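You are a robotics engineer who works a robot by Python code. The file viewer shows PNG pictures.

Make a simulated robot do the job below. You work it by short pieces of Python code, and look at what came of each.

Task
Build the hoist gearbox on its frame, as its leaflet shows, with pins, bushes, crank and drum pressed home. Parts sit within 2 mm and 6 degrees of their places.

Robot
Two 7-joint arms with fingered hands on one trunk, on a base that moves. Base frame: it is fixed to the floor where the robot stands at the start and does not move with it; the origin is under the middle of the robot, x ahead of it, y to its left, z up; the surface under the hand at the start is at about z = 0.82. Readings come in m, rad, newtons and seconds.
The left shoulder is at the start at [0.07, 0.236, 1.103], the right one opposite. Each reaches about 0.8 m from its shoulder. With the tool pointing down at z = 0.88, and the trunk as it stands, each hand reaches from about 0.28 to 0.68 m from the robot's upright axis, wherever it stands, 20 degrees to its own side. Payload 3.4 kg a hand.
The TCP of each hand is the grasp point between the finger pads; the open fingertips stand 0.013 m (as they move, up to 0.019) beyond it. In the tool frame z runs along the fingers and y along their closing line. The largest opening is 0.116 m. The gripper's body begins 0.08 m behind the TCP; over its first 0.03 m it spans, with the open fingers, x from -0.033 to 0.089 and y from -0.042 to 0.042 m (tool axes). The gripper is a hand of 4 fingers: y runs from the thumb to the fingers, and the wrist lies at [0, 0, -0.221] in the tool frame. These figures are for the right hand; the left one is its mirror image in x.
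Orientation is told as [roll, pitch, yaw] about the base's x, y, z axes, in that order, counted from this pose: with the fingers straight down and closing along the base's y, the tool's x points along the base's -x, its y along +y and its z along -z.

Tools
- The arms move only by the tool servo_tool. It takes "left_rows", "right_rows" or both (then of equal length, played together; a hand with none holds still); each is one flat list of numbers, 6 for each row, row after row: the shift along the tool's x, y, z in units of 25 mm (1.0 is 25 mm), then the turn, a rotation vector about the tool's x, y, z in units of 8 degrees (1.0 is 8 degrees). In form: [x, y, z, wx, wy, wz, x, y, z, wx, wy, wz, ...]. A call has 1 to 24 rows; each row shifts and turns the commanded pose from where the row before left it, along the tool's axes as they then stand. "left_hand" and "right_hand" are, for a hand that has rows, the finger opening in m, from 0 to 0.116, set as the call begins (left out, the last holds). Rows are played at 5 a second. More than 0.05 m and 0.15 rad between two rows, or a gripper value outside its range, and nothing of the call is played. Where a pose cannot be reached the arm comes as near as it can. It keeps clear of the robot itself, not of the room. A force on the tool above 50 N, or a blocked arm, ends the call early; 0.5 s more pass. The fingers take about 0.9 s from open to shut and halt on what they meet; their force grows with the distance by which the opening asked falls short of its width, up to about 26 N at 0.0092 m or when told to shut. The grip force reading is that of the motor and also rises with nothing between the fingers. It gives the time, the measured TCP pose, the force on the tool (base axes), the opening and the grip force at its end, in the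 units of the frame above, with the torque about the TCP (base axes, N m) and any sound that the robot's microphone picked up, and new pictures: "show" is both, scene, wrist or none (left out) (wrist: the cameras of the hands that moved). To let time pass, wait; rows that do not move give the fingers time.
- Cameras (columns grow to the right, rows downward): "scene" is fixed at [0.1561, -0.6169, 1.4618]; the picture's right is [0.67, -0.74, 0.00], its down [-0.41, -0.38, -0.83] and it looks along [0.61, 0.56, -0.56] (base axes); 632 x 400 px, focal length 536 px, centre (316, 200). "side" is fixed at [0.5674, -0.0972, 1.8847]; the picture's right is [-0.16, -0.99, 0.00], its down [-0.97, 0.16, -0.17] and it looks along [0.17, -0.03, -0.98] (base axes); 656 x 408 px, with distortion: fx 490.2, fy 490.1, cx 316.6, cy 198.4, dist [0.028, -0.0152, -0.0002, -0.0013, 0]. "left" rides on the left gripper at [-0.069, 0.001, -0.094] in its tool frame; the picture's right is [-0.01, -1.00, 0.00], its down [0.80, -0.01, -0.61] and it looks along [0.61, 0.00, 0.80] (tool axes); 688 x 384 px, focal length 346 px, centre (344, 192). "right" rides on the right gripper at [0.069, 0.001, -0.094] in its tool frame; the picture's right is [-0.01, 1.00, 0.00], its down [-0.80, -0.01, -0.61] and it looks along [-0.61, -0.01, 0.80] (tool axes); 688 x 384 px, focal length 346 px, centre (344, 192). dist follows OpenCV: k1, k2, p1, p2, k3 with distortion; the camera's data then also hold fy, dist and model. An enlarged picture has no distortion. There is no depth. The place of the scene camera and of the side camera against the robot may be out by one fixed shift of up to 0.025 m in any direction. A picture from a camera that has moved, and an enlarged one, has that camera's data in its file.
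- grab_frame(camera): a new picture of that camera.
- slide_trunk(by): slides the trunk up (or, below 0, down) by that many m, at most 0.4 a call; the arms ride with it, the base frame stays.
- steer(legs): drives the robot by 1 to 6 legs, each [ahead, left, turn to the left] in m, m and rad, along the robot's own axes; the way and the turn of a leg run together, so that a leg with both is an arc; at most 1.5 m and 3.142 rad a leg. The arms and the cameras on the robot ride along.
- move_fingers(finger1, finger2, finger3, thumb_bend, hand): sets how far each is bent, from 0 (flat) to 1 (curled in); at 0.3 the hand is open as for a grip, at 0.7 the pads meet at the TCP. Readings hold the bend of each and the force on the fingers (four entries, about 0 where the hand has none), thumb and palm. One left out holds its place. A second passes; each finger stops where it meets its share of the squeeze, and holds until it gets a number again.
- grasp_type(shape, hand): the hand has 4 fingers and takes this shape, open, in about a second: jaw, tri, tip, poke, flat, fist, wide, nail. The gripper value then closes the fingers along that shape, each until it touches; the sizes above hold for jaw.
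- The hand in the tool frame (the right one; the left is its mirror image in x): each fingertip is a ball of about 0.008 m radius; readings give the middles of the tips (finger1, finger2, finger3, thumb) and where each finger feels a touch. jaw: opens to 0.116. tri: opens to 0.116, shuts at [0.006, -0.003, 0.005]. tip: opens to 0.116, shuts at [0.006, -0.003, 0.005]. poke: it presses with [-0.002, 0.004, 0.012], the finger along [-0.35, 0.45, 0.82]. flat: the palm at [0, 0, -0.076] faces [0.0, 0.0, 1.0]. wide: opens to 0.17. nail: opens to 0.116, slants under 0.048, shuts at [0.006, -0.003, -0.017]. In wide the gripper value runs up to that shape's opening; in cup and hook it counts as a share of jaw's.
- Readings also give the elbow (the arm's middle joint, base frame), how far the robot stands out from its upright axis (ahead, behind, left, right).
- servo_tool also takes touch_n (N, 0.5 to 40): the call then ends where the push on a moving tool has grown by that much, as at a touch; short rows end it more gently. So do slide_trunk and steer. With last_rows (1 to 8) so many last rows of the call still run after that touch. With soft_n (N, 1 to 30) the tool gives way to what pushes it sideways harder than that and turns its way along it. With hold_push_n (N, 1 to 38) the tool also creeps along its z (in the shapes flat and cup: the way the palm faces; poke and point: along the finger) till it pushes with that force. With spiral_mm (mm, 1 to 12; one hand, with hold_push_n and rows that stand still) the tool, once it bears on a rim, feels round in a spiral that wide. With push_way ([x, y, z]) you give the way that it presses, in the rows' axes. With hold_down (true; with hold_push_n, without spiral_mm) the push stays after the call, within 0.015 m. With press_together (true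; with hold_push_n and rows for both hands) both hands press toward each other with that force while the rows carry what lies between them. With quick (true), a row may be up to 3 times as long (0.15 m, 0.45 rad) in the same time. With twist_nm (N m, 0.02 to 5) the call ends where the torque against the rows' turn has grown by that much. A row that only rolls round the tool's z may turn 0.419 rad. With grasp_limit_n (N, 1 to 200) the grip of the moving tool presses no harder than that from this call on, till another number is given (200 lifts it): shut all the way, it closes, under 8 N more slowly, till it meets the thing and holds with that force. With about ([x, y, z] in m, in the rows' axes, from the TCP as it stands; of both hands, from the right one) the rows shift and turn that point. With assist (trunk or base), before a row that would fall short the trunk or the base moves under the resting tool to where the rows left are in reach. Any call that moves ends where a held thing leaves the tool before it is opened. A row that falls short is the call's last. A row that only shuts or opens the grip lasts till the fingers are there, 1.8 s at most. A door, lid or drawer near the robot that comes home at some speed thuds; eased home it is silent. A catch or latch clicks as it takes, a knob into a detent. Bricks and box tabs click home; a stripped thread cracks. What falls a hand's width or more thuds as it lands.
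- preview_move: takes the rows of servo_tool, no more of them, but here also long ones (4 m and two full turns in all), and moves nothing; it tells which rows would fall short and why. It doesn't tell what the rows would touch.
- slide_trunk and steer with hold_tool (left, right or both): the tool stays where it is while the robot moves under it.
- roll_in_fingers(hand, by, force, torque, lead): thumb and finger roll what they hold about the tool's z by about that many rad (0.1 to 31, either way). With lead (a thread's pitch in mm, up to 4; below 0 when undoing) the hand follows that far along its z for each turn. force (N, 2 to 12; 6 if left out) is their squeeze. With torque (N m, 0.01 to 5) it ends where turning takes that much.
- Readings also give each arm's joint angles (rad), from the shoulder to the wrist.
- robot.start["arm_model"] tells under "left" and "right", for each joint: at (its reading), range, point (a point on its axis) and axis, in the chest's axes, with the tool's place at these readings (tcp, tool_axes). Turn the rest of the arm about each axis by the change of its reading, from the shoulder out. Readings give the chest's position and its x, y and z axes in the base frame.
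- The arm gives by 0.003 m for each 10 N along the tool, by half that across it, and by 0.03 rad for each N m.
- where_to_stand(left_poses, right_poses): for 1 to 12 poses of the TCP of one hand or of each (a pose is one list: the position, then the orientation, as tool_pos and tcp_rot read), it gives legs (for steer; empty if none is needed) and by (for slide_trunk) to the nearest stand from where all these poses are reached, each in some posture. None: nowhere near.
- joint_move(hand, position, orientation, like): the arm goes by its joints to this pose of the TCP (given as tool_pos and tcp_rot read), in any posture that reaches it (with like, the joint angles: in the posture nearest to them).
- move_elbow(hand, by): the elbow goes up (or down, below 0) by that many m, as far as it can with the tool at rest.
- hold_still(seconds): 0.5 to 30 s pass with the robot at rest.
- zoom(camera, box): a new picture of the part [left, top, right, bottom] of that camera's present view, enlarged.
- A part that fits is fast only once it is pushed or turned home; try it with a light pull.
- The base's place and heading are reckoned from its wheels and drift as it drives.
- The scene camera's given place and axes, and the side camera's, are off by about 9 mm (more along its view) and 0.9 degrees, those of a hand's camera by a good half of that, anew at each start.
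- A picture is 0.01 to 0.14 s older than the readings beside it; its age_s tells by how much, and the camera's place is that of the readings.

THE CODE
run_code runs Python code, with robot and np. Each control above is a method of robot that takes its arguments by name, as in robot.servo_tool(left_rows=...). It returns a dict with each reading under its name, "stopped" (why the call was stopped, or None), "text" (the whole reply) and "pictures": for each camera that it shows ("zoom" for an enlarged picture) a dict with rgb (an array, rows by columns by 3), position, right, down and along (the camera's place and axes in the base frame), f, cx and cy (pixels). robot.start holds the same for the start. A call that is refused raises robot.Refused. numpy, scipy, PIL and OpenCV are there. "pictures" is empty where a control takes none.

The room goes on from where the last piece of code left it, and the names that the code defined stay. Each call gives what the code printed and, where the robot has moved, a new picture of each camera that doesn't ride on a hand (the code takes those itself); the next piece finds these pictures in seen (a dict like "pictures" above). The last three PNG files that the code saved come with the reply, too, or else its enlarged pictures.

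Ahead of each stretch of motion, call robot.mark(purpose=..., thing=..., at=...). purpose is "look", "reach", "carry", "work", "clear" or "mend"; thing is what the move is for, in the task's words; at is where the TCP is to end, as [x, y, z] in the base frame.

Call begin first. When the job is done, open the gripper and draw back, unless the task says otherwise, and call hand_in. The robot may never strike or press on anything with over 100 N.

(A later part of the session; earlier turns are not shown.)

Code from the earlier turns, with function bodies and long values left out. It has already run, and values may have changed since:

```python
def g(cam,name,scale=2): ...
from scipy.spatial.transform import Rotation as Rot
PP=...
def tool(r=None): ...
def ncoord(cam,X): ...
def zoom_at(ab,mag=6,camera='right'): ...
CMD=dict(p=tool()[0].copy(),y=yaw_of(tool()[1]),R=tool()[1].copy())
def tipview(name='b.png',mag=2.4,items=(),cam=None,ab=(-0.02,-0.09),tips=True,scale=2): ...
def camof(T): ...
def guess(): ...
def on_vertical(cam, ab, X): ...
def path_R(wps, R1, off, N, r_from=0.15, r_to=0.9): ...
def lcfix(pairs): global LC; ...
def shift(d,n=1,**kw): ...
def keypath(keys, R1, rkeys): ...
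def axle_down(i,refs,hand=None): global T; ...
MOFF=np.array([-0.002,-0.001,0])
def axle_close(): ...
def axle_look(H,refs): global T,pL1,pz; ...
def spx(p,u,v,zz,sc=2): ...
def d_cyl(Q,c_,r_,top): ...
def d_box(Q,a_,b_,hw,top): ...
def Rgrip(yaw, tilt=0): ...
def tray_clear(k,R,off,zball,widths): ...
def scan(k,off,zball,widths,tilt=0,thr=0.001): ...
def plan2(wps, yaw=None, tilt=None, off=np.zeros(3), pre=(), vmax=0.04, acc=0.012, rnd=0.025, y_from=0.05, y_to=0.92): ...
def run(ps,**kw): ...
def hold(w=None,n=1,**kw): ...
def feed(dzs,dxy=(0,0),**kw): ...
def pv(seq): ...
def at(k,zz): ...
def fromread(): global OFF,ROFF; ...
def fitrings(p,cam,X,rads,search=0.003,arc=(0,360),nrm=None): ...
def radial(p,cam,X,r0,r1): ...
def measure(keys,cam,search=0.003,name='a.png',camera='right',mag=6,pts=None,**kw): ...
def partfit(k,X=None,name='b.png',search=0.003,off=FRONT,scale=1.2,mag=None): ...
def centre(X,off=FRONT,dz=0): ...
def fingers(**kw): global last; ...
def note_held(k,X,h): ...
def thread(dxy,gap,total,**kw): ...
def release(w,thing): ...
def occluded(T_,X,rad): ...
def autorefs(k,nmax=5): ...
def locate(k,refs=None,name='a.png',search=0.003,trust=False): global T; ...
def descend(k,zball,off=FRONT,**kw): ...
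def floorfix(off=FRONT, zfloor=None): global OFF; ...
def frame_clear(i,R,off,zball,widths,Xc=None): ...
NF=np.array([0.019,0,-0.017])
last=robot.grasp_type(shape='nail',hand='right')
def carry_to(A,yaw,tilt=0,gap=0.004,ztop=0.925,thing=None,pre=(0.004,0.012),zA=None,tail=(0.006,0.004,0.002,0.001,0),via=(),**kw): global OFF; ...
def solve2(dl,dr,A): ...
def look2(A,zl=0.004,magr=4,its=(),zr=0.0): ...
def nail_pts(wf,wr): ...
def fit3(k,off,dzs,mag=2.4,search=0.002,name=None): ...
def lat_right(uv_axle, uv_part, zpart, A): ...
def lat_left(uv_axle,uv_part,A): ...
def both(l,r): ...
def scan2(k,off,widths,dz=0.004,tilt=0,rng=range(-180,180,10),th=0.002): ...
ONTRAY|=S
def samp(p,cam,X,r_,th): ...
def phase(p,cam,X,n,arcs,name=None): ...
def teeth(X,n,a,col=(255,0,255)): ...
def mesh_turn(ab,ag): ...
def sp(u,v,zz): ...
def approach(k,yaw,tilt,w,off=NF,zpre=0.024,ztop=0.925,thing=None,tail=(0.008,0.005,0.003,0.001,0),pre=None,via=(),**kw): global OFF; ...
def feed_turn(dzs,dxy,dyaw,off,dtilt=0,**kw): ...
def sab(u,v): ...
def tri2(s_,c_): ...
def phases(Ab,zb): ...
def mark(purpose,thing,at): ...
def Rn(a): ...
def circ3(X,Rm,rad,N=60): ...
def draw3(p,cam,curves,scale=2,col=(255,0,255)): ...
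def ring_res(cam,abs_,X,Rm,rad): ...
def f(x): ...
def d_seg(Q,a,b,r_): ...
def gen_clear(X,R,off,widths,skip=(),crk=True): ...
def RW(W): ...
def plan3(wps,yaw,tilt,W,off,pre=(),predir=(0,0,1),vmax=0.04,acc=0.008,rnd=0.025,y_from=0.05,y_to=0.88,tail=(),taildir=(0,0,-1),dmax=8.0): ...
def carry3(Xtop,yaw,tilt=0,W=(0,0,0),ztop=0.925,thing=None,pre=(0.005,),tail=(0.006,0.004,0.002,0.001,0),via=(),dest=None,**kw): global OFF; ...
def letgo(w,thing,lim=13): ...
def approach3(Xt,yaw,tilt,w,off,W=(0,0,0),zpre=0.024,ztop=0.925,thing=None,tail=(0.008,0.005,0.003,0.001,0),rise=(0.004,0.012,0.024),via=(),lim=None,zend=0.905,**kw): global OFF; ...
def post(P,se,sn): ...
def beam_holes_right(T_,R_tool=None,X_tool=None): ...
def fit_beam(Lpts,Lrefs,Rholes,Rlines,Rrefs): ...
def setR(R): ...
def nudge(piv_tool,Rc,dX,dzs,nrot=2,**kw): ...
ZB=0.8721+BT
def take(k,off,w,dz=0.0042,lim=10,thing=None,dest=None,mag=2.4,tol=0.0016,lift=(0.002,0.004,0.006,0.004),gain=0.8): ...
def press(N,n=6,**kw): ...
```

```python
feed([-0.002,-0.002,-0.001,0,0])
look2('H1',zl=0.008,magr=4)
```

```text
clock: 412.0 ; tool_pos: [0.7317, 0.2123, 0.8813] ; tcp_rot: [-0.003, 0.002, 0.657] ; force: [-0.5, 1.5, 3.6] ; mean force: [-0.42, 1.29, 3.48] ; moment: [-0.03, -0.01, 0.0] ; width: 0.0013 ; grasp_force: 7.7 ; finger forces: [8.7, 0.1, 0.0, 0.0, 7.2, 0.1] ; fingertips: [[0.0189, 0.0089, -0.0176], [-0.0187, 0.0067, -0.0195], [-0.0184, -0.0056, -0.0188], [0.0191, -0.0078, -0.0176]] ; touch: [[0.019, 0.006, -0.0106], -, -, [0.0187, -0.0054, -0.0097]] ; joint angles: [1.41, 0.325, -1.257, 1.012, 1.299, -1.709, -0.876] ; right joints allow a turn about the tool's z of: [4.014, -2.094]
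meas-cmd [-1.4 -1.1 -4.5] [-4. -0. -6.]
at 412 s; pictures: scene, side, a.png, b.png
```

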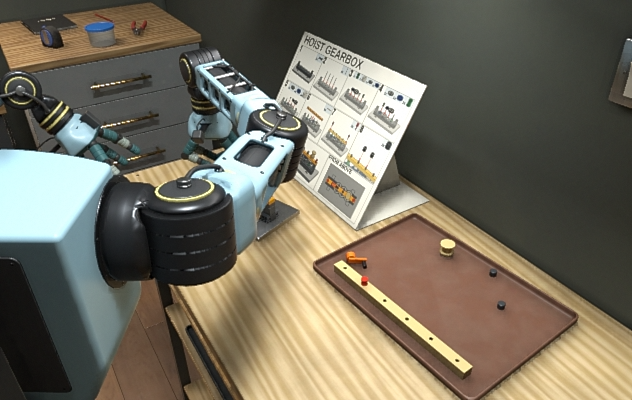

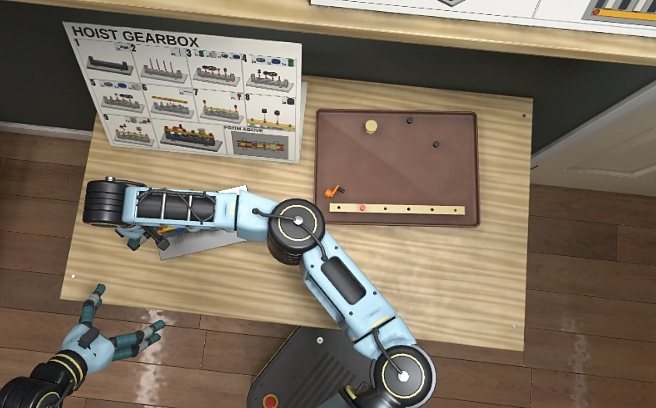

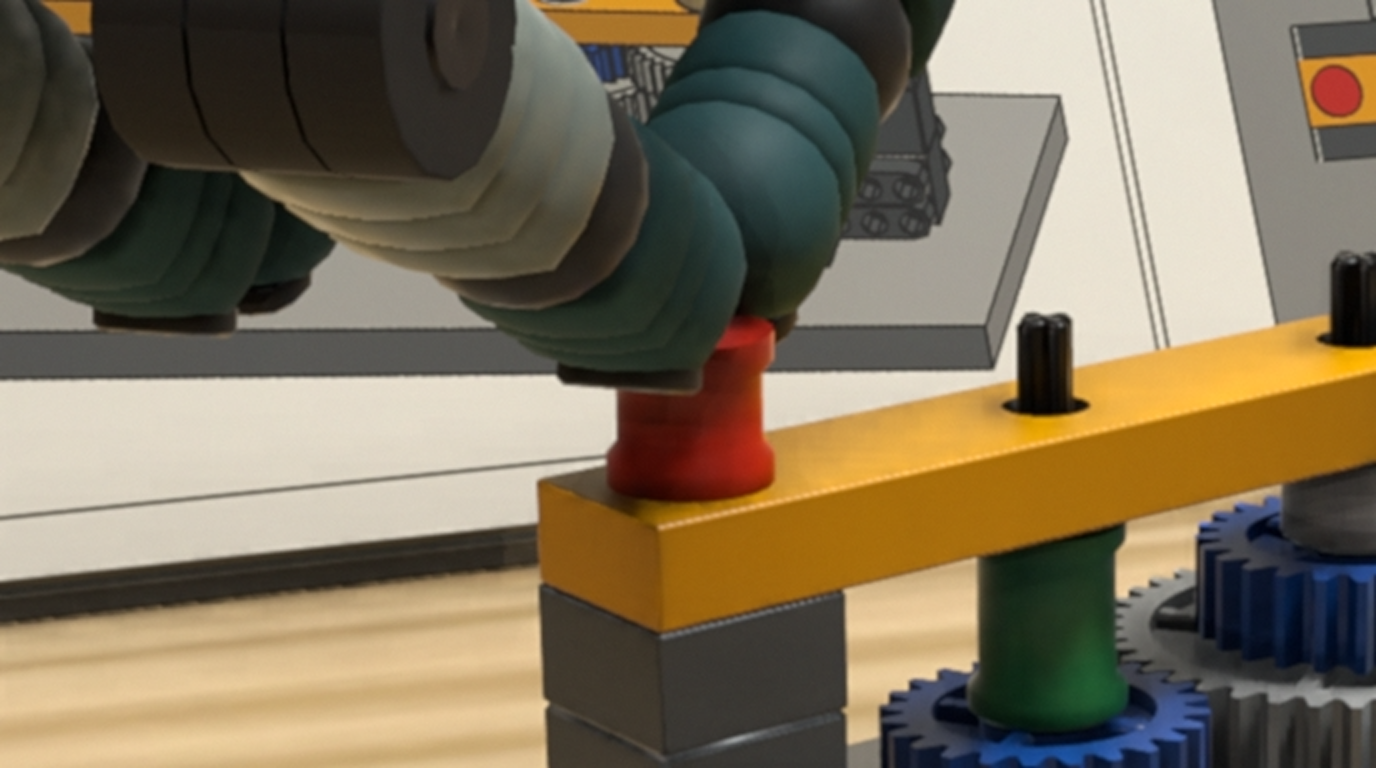

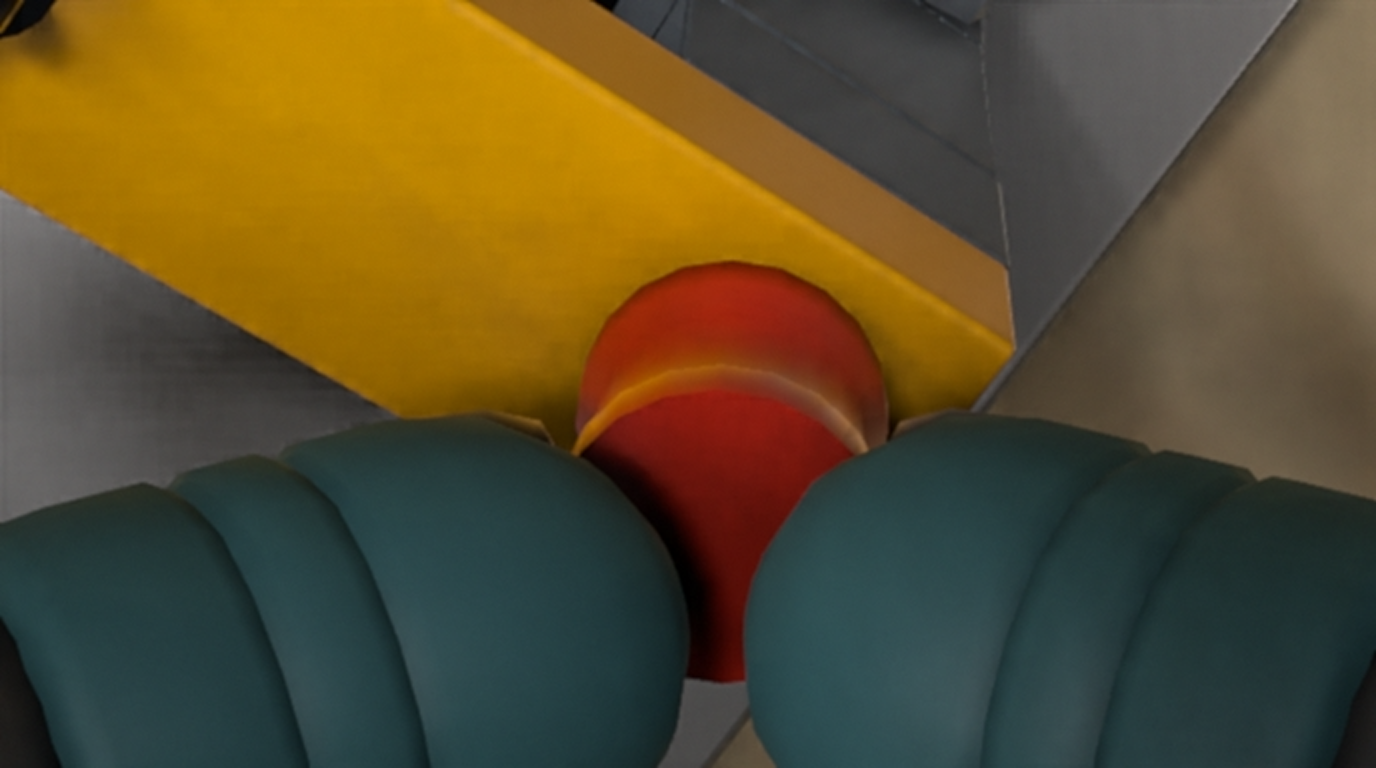

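```python
feed([-0.002,-0.0015,0,0])
look2('H1',zl=0.008,magr=4)
```

```text
clock: 412.9 ; tool_pos: [0.7322, 0.2117, 0.8828] ; tcp_rot: [-0.001, 0.0, 0.657] ; force: [0.6, 2.6, -4.2] ; mean force: [-0.17, 1.63, -3.47] ; moment: [0.02, -0.05, -0.07] ; width: 0.0005 ; grasp_force: 7.8 ; finger forces: [6.0, 0.1, 0.0, 0.0, 4.4, 0.0] ; fingertips: [[0.0191, 0.0096, -0.0175], [-0.0187, 0.0067, -0.0195], [-0.0184, -0.0056, -0.0188], [0.0188, -0.0077, -0.0169]] ; touch: [[0.0192, 0.0062, -0.0086], -, -, [0.0186, -0.0047, -0.0086]] ; joint angles: [1.41, 0.332, -1.255, 1.028, 1.299, -1.712, -0.869] ; right joints allow a turn about the tool's z of: [4.014, -2.094]
meas-cmd [-0.9 -1.7 -6.5] [-1. -1. -6.]
at 413 s; pictures: scene, side, a.png, b.png
```

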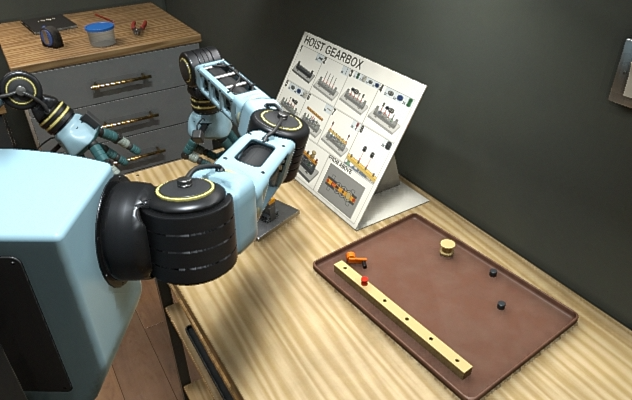

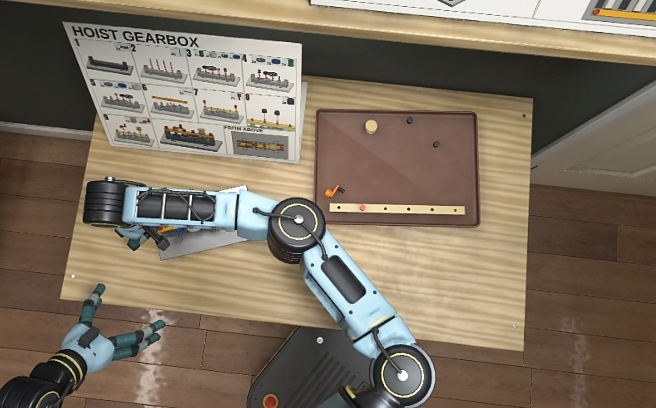

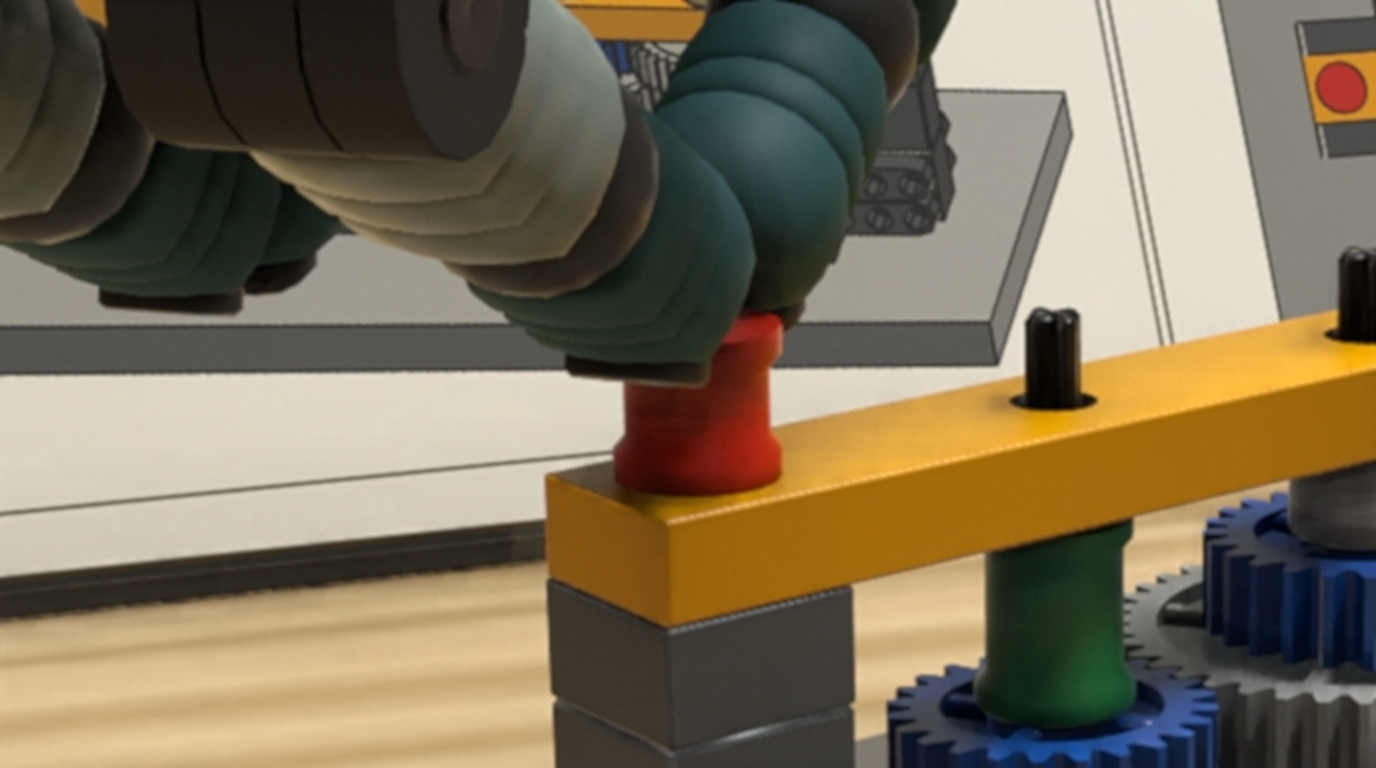

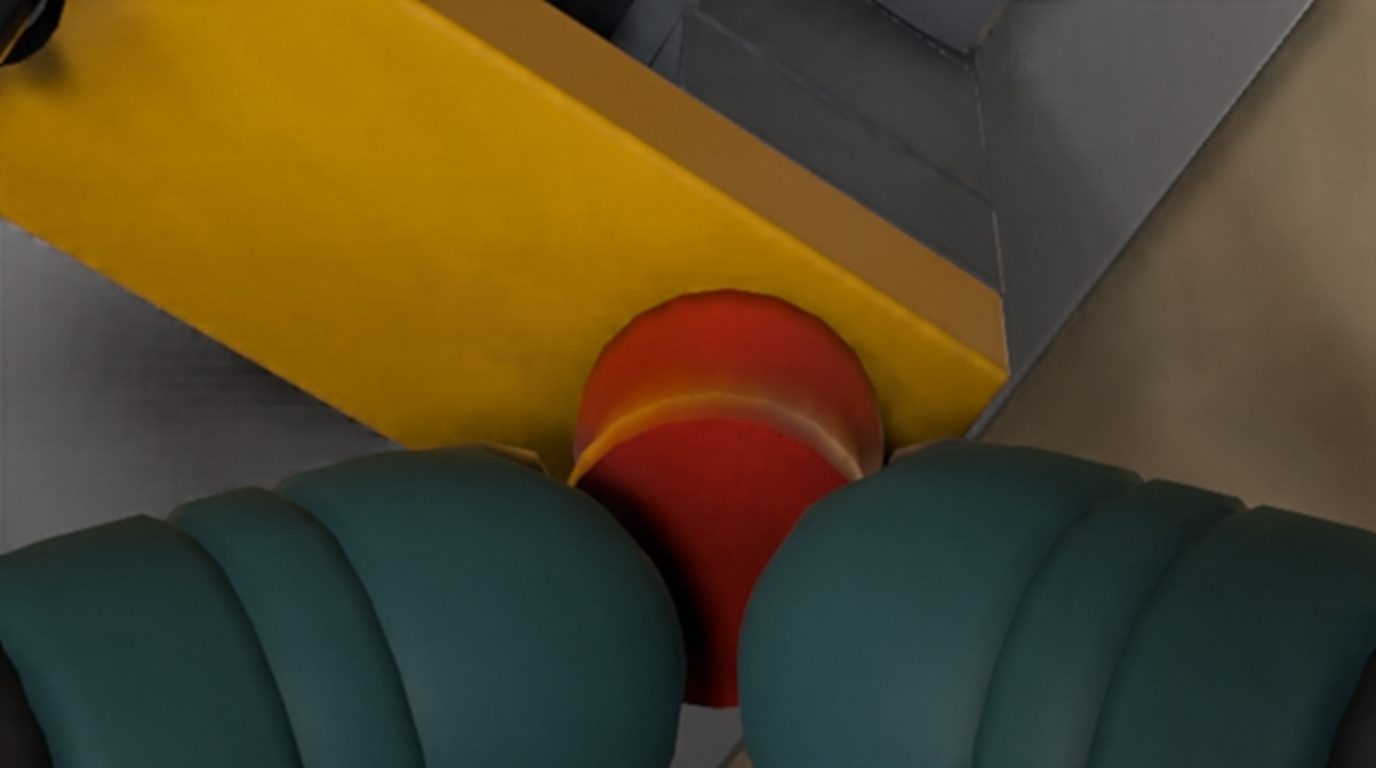

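```python
def rebase(): CMD['p']=np.array([CMD['p'][0],CMD['p'][1],tool()[0][2]+0.0034]); print('meas-cmd',((tool()[0]-CMD['p'])*1e3).round(1))
if letgo(0.0105,'red pin'):
    rebase()
    approach3(PP['pin2'],38,0,0.0105,NF,thing='red pin',ztop=0.935)
    X2=partfit('pin2',off=NF,search=0.004); g('right','a.png',2)
```

```text
meas-cmd [-3.  -1.5 -7.1] [-2.  1. -6.]
released True [0.0, 0.0, 0.0, 0.0, 0.0, 0.1] 0.0102
meas-cmd [-3.  -1.5 -3.4]
23 rows
meas-cmd [-3.8 -2.2 -3. ] [-0.  2. -6.]
OFF [-3.   -1.58 -3.09] [1.056, 1.944, -1.234, 2.222, 1.627, -1.344, -1.218]
part top rel. pinch (to cam, y, down) [-1.52 -0.28 24.15] sc 5.9
at 420 s; pictures: scene, side, b.png, a.png
```

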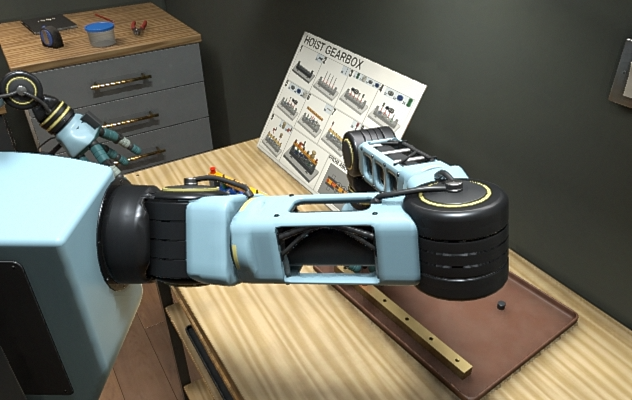

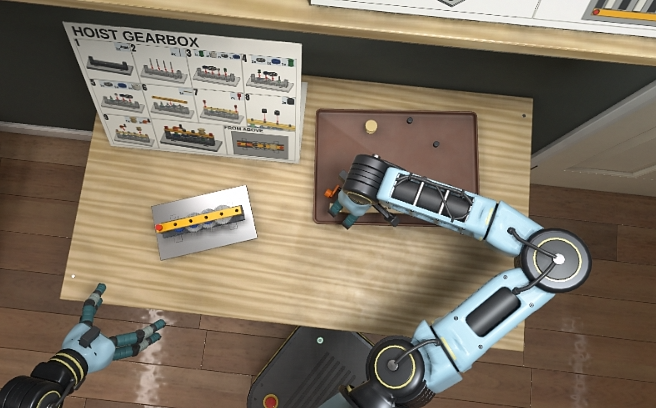

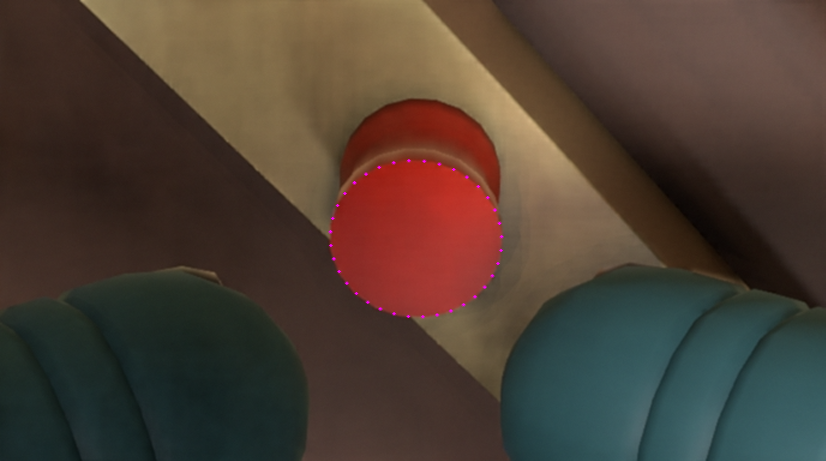

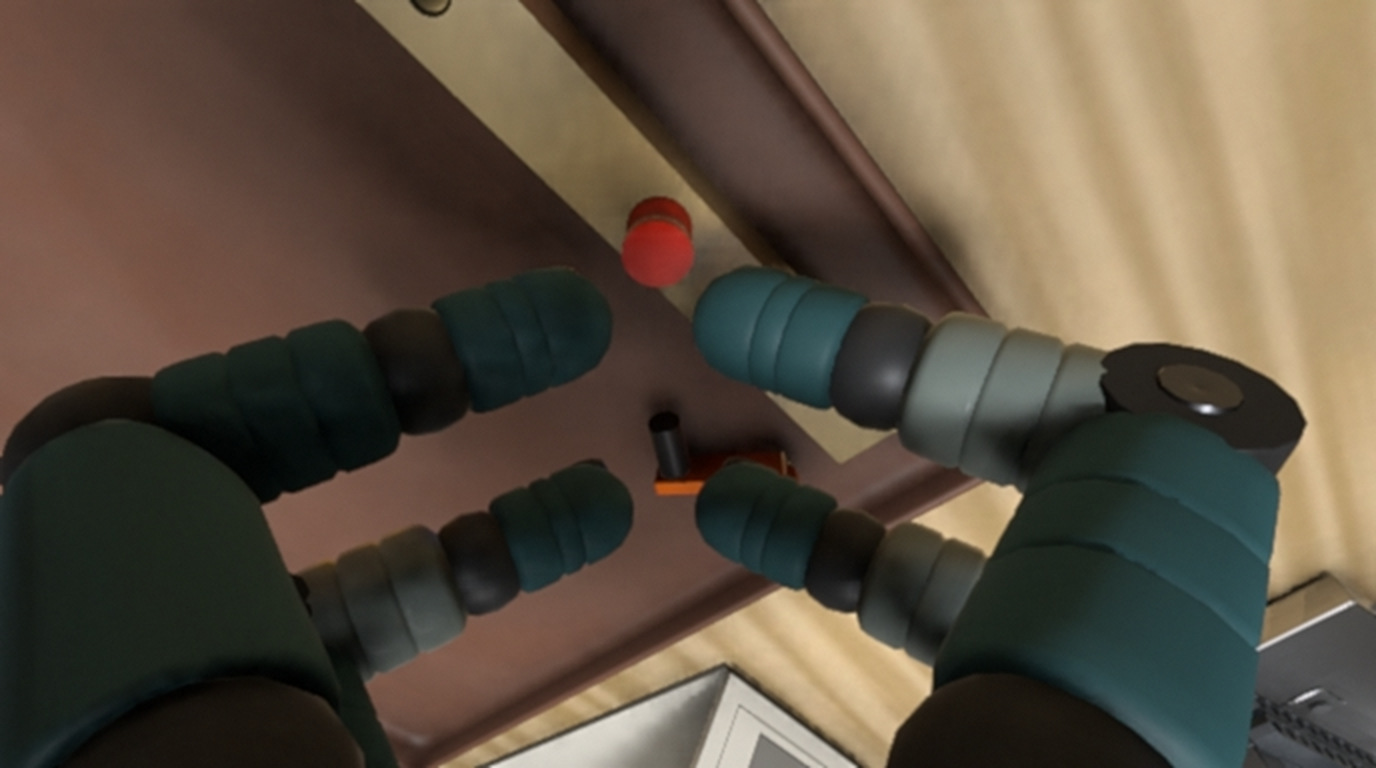

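```python
T_=guess(); CRV=[(zoom_at(ncoord(camof(T_),[0.742,-0.168,0.829])[0],4),camof(T_))]
PP['pin2']=X2
dest2=at('P2',0.881)-Rgrip(38)@np.array([0.0195,0,0])
ok=take('pin2',NF,0.0,dz=0.0045,lim=8,thing='red pin',dest=dest2,mag=4,lift=(0.002,0.004,0.005,0.006,0.005))
print(ok); tipview('b.png',mag=4,ab=(-0.02,-0.16))
```

```text
move [  1.37   0.72 -19.65]
meas-cmd [-3.1 -2.4 -2. ] [-0.  2. -6.]
part top rel. pinch (to cam, y, down) [ 0.91 -0.    4.5 ] sc 5.9
clock: 422.9 ; tool_pos: [0.7063, -0.2079, 0.8399] ; tcp_rot: [0.001, 0.002, 0.657] ; force: [0.9, -0.2, 3.4] ; mean force: [0.74, -0.17, 2.93] ; moment: [-0.06, 0.05, -0.02] ; width: 0.0014 ; grasp_force: 8.0 ; finger forces: [7.4, 0.0, 0.0, 0.0, 8.3, 0.0] ; fingertips: [[0.0188, 0.0087, -0.0178], [-0.0194, 0.0059, -0.0188], [-0.0192, -0.0067, -0.0191], [0.0196, -0.0087, -0.0179]] ; touch: [[0.0191, 0.0056, -0.0098], -, -, [0.0198, -0.0063, -0.0093]] ; joint angles: [1.028, 1.92, -1.267, 2.206, 1.588, -1.295, -1.21] ; right joints allow a turn about the tool's z of: [4.189, -1.745]
meas-cmd [-2.3 -1.9 -0.9] [-0.  2. -6.]
clock: 424.6 ; tool_pos: [0.706, -0.2087, 0.8601] ; tcp_rot: [0.001, 0.002, 0.657] ; force: [0.7, -0.1, -1.3] ; moment: [-0.02, 0.01, -0.01] ; width: 0.0011 ; grasp_force: 7.6 ; finger forces: [6.5, 0.0, 0.0, 0.1, 6.2, 0.0] ; fingertips: [[0.0188, 0.0087, -0.0178], [-0.0194, 0.0059, -0.0188], [-0.0192, -0.0067, -0.0191], [0.0196, -0.0087, -0.0179]] ; touch: [[0.0179, 0.0064, -0.0091], -, -, [0.0193, -0.0069, -0.01]] ; joint angles: [1.051, 1.944, -1.22, 2.218, 1.634, -1.351, -1.222] ; right joints allow a turn about the tool's z of: [4.189, -1.745]
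meas-cmd [-2.6 -2.7 -2.7] [-0.  2. -6.]
True
at 425 s; pictures: scene, side, a.png, b.png
```

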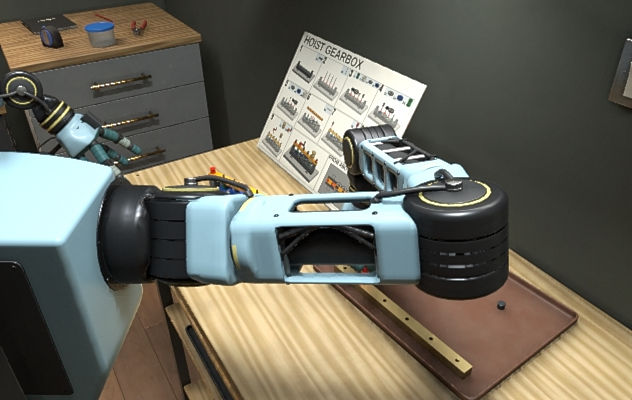

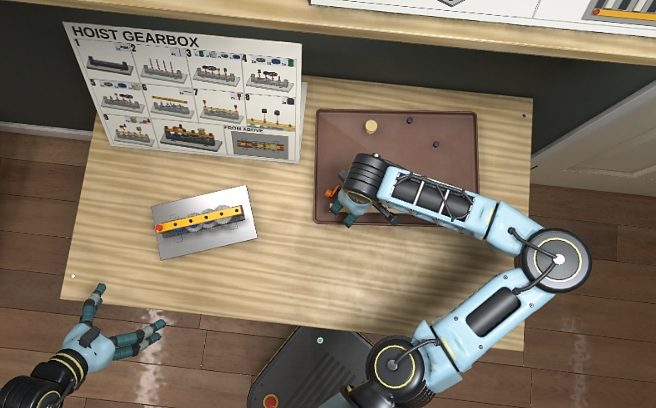

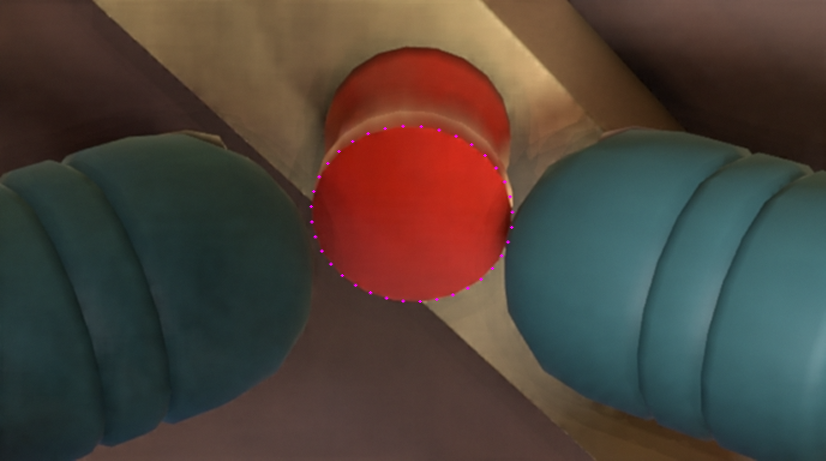

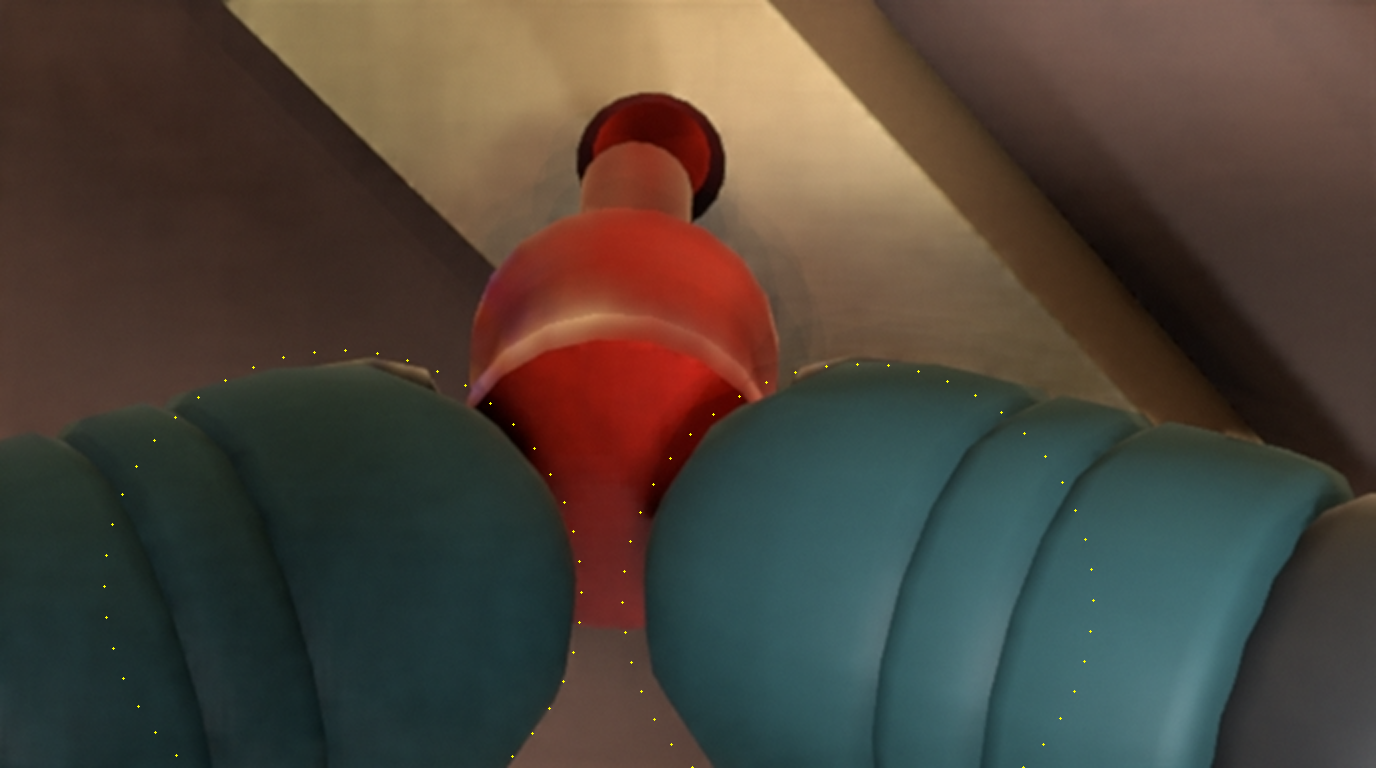

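```python
ONTRAY.discard('pin2')
HELD={'k':'pin','top':np.array([0.0192,0.0003,-0.0112]),'h':0.0262,'bot':np.array([0.0185,0.0,0.015])}
OFFF=np.array([-0.0005,-0.0008,-0.0034])
carry3(at('P2',ZB+0.001+0.0262+0.004),38,ztop=0.935,thing='red pin',dest=dest2)
T_=guess()
look2('H2',zl=0.012,magr=4,its=[(PP['H2']+[0,0,0.001],0.003,(255,0,255)),(T_[0]+T_[1]@HELD['bot'],0,(0,255,0)),(T_[0]+T_[1]@HELD['top'],0,(0,255,0))])
```

```text
18 rows
clock: 428.3 ; tool_pos: [0.7388, 0.0525, 0.9002] ; tcp_rot: [-0.001, 0.0, 0.657] ; force: [-0.3, 0.6, -0.4] ; moment: [-0.02, 0.02, -0.01] ; width: 0.0011 ; grasp_force: 8.4 ; finger forces: [5.3, 0.0, 0.1, 0.0, 5.5, 0.0] ; fingertips: [[0.0188, 0.0087, -0.0178], [-0.0194, 0.0059, -0.0188], [-0.0192, -0.0067, -0.0191], [0.0196, -0.0087, -0.0179]] ; touch: [[0.0185, 0.0066, -0.0086], -, -, [0.0184, -0.0058, -0.009]] ; joint angles: [1.236, 0.904, -1.077, 1.684, 1.384, -1.813, -0.815] ; right joints allow a turn about the tool's z of: [3.84, -2.094]
meas-cmd [-3.2 -1.1 -3. ] [-1. -1. -6.]
OFF [-2.01 -0.7  -3.13]
at 428 s; pictures: scene, side, a.png, b.png
```

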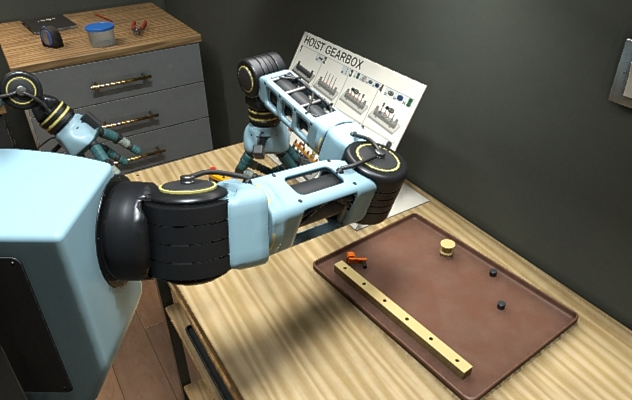

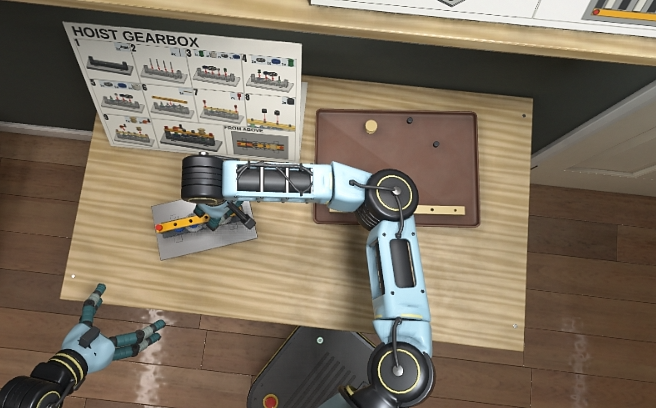

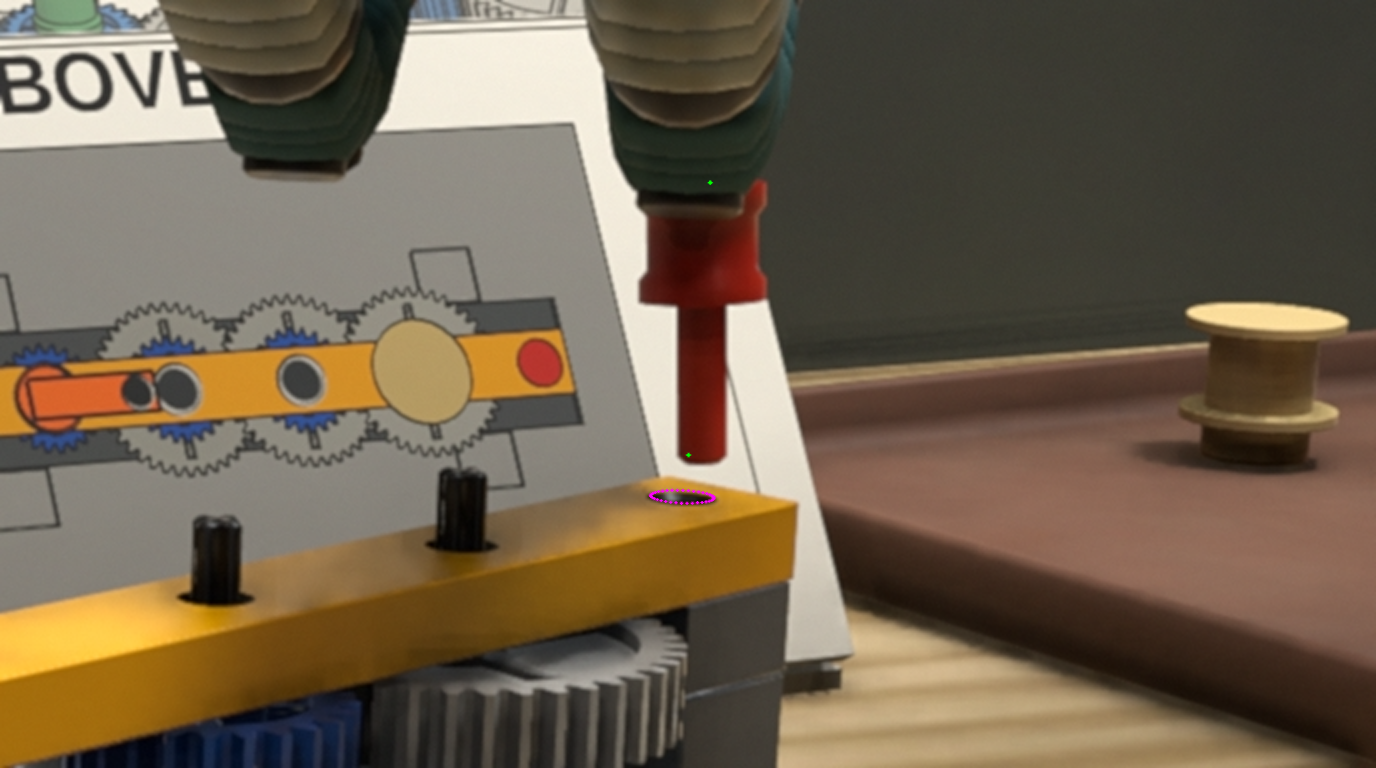

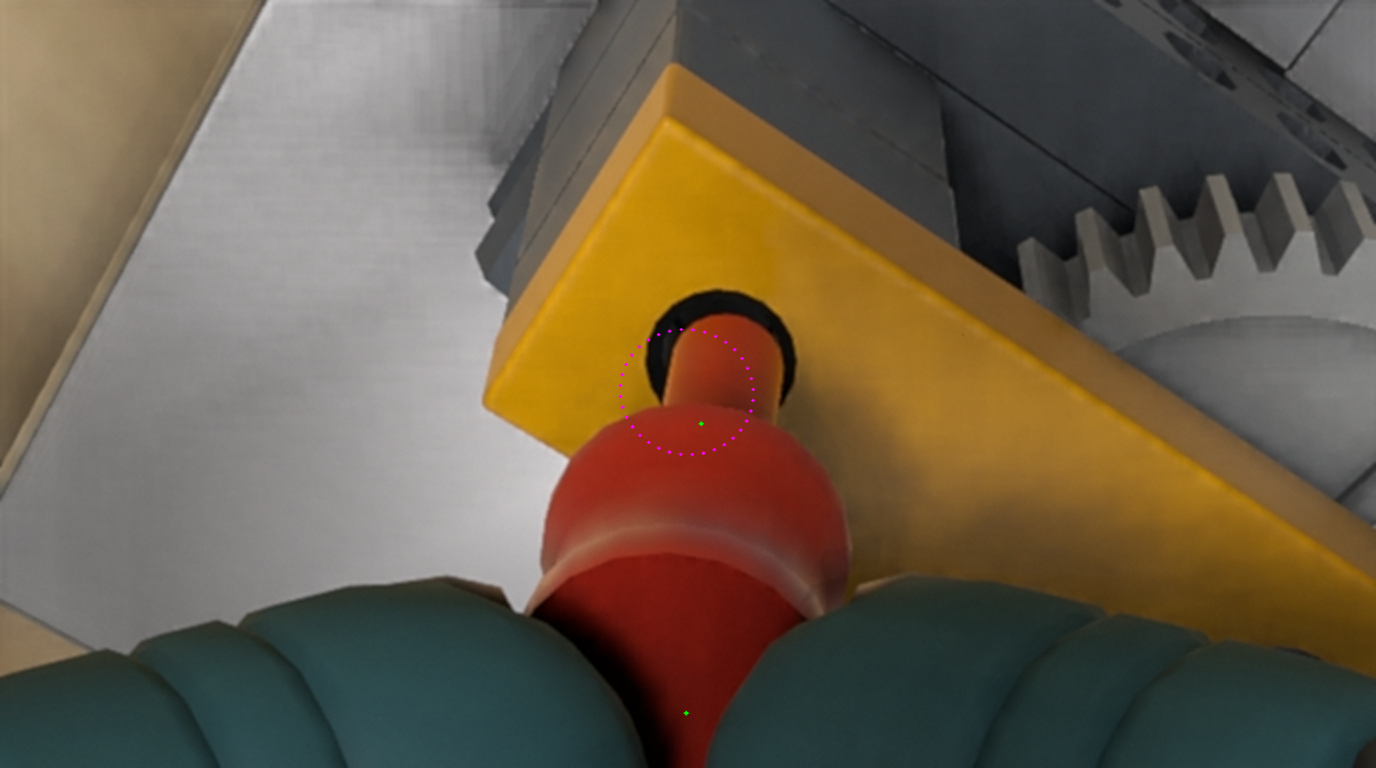

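```python
lt=lat_left((683,497),(702,459),'H2'); rt=lat_right((720,364),(727,371),ZB+0.0045,'H2'); dtip=both(lt,rt)
lh=lat_left((683,497),(703,290),'H2'); rh=lat_right((720,364),(696,556),ZB+0.0205,'H2'); dhead=both(lh,rh)
rtop=lat_right((720,364),(668,700),ZB+0.0305,'H2'); print(rtop[1])
print('lean deg (left,right)',np.degrees((lt[1]-lh[1])/16.0),np.degrees((rt[1]-rh[1])/16.0),np.degrees((rt[1]-rtop[1])/26.0))
```

```text
left: axle z 0.8807 side 0.12 ; part z 0.8845 side 1.73 ; gap 3.80
want left -1.60 right -0.32
dxy [1.59 0.62]
left: axle z 0.8807 side 0.12 ; part z 0.9009 side 0.98 ; gap 20.12
want left -0.85 right 0.45
dxy [0.44 0.8 ]
1.086546182764442
lean deg (left,right) -2.690952055343647 -2.7527166029261796 -3.1068994474808767
at 428 s; pictures: none, as the robot has not moved
```

```python
def align_rot(u,v):
    u=np.array(u,float)/np.linalg.norm(u); v=np.array(v,float)/np.linalg.norm(v); c=np.cross(u,v); return RW(c/np.linalg.norm(c)*np.arctan2(np.linalg.norm(c),u@v))
u=np.array([*(-(dtip-dhead)),-0.0163]); Rc=align_rot(u,[0,0,-1]); print(np.degrees(Rot.from_matrix(Rc).as_rotvec()))
mark('work','red pin',dest2)
nudge(np.array([0.0203,0.001,0.015]),Rc,dtip*0.85,[0.0005,0.0008,0.0008,0.0004],nrot=2,touch_n=3)
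look2('H2',zl=0.012,magr=4)
```

```text
[-0.64933076 -4.03413522  0.        ]
clock: 429.7 ; tool_pos: [0.7407, 0.0526, 0.8983] ; tcp_rot: [-0.05, -0.043, 0.658] ; force: [-0.3, -0.2, 0.4] ; moment: [-0.03, -0.02, 0.06] ; width: 0.001 ; grasp_force: 7.8 ; finger forces: [6.0, 0.1, 0.0, 0.1, 5.9, 0.0] ; fingertips: [[0.0191, 0.0086, -0.0158], [-0.0194, 0.0059, -0.0188], [-0.0192, -0.0067, -0.0191], [0.0192, -0.0087, -0.0183]] ; touch: [[0.0192, 0.0054, -0.0078], -, -, [0.0191, -0.0046, -0.0101]] ; joint angles: [1.236, 0.909, -1.094, 1.733, 1.328, -1.81, -0.782] ; right joints allow a turn about the tool's z of: [3.84, -2.094]
meas-cmd [-1.5 -1.7 -3.4] [-2.  6. -6.]
at 430 s; pictures: scene, side, a.png, b.png
```

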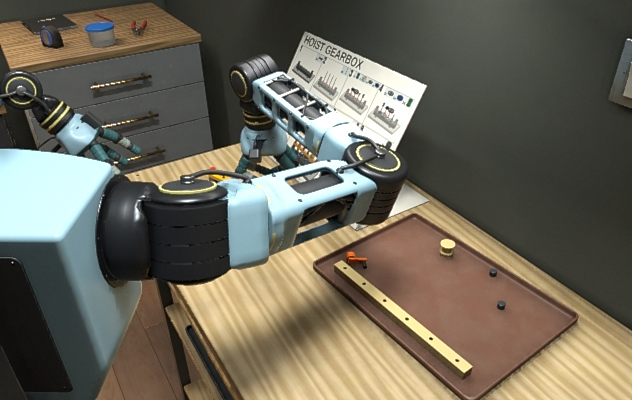

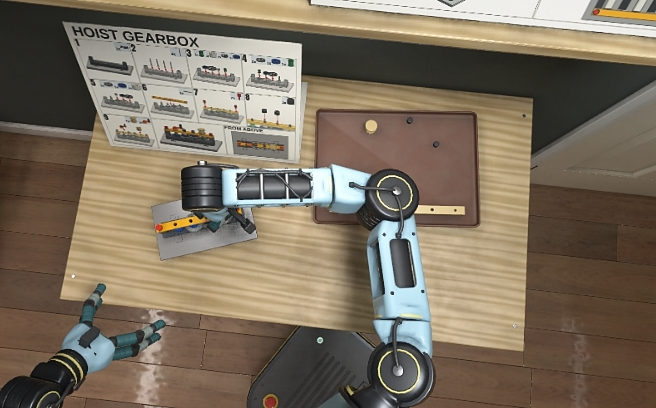

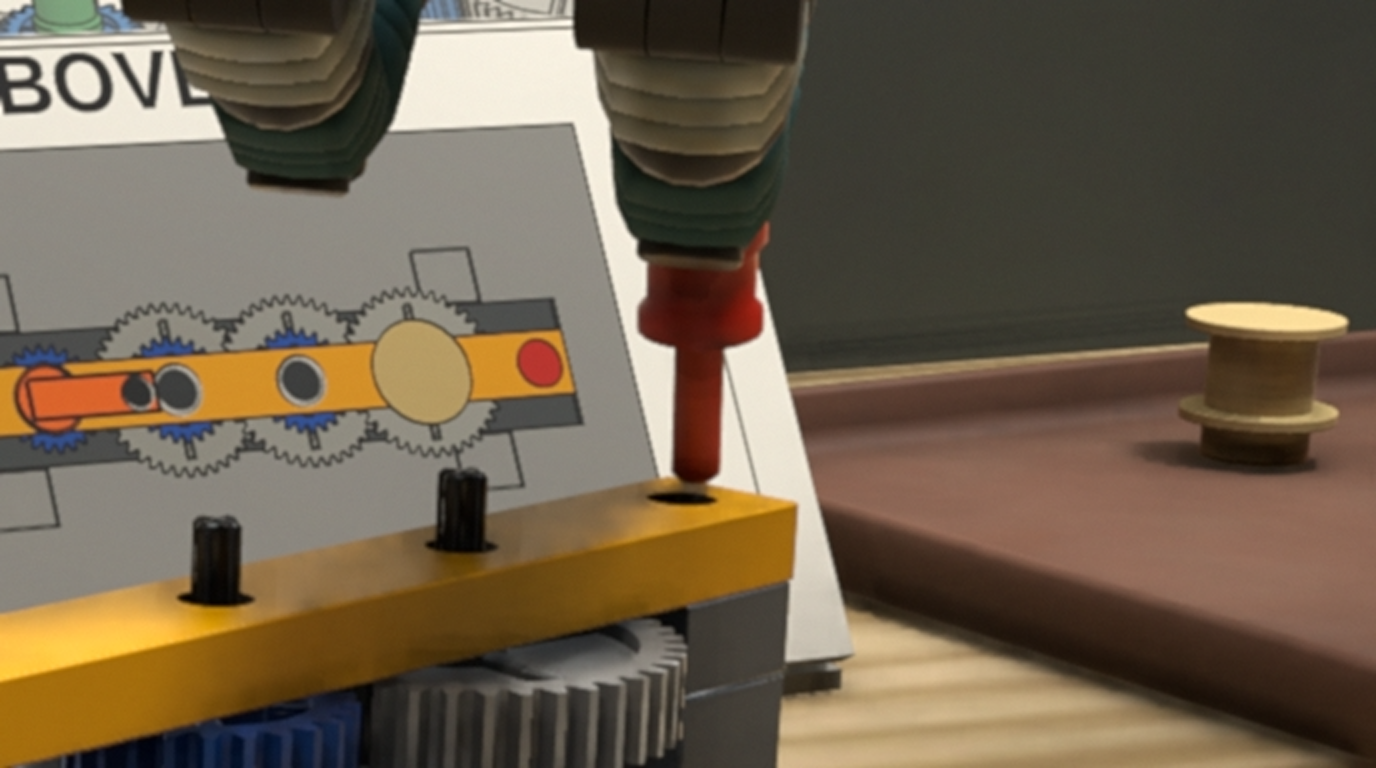

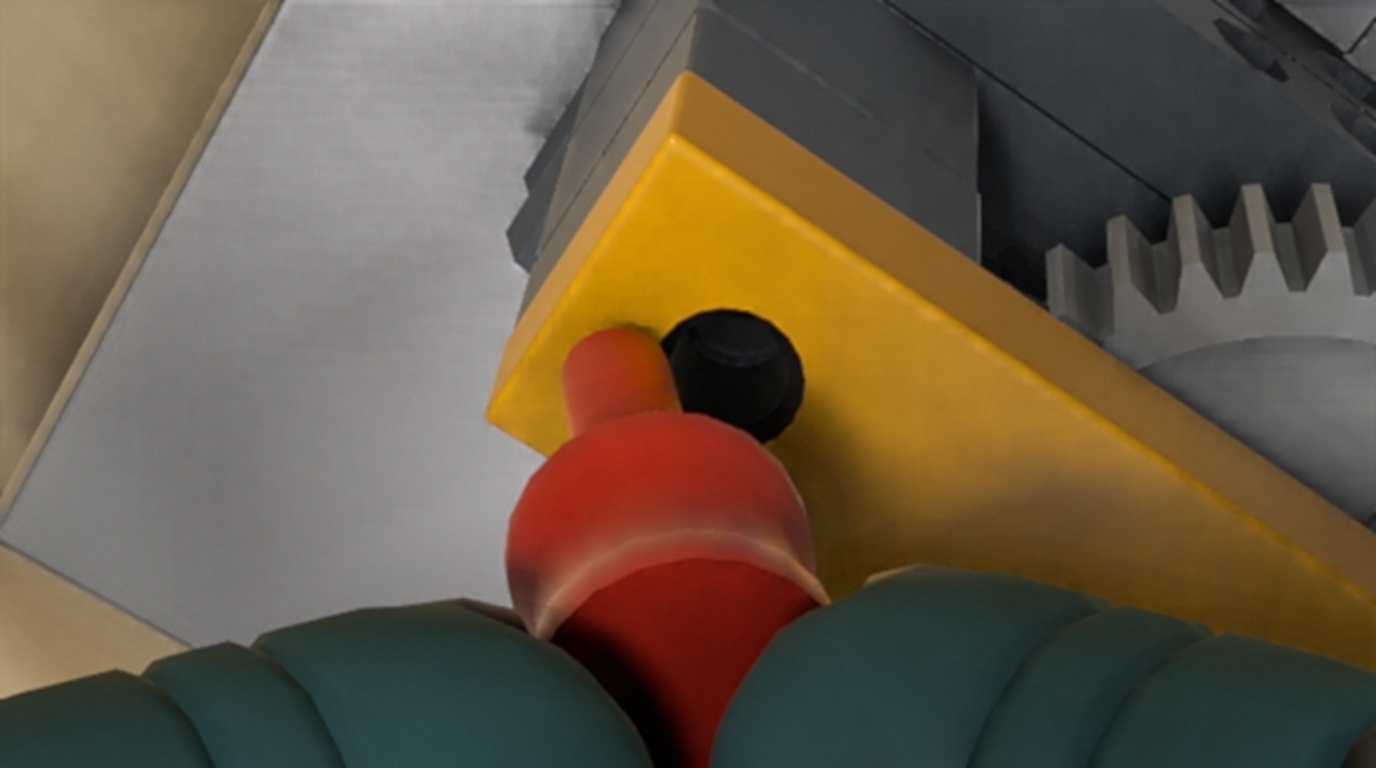

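```python
lt=lat_left((683,497),(696,474),'H2'); rt=lat_right((727,380),(616,384),ZB+0.003,'H2'); dtip=both(lt,rt)
lh=lat_left((683,497),(701,322),'H2'); rh=lat_right((727,380),(660,560),ZB+0.018,'H2'); dhead=both(lh,rh)
rtop=lat_right((727,380),(695,705),ZB+0.028,'H2'); print(rtop[1])
print('lean deg (left,right)',np.degrees((lt[1]-lh[1])/15.0),np.degrees((rt[1]-rh[1])/15.0),np.degrees((rt[1]-rtop[1])/25.0))
look2('H2',zl=0.012,magr=4)
```

```text
left: axle z 0.8807 side 0.12 ; part z 0.8830 side 1.24 ; gap 2.31
want left -1.11 right 4.70
dxy [-2.13  4.19]
left: axle z 0.8807 side 0.12 ; part z 0.8978 side 0.95 ; gap 17.05
want left -0.82 right 1.46
dxy [-0.23  1.53]
-0.7194918127090567
lean deg (left,right) -1.104605226390022 12.35335057152319 12.418233102610271
at 430 s; pictures: a.png, b.png
```

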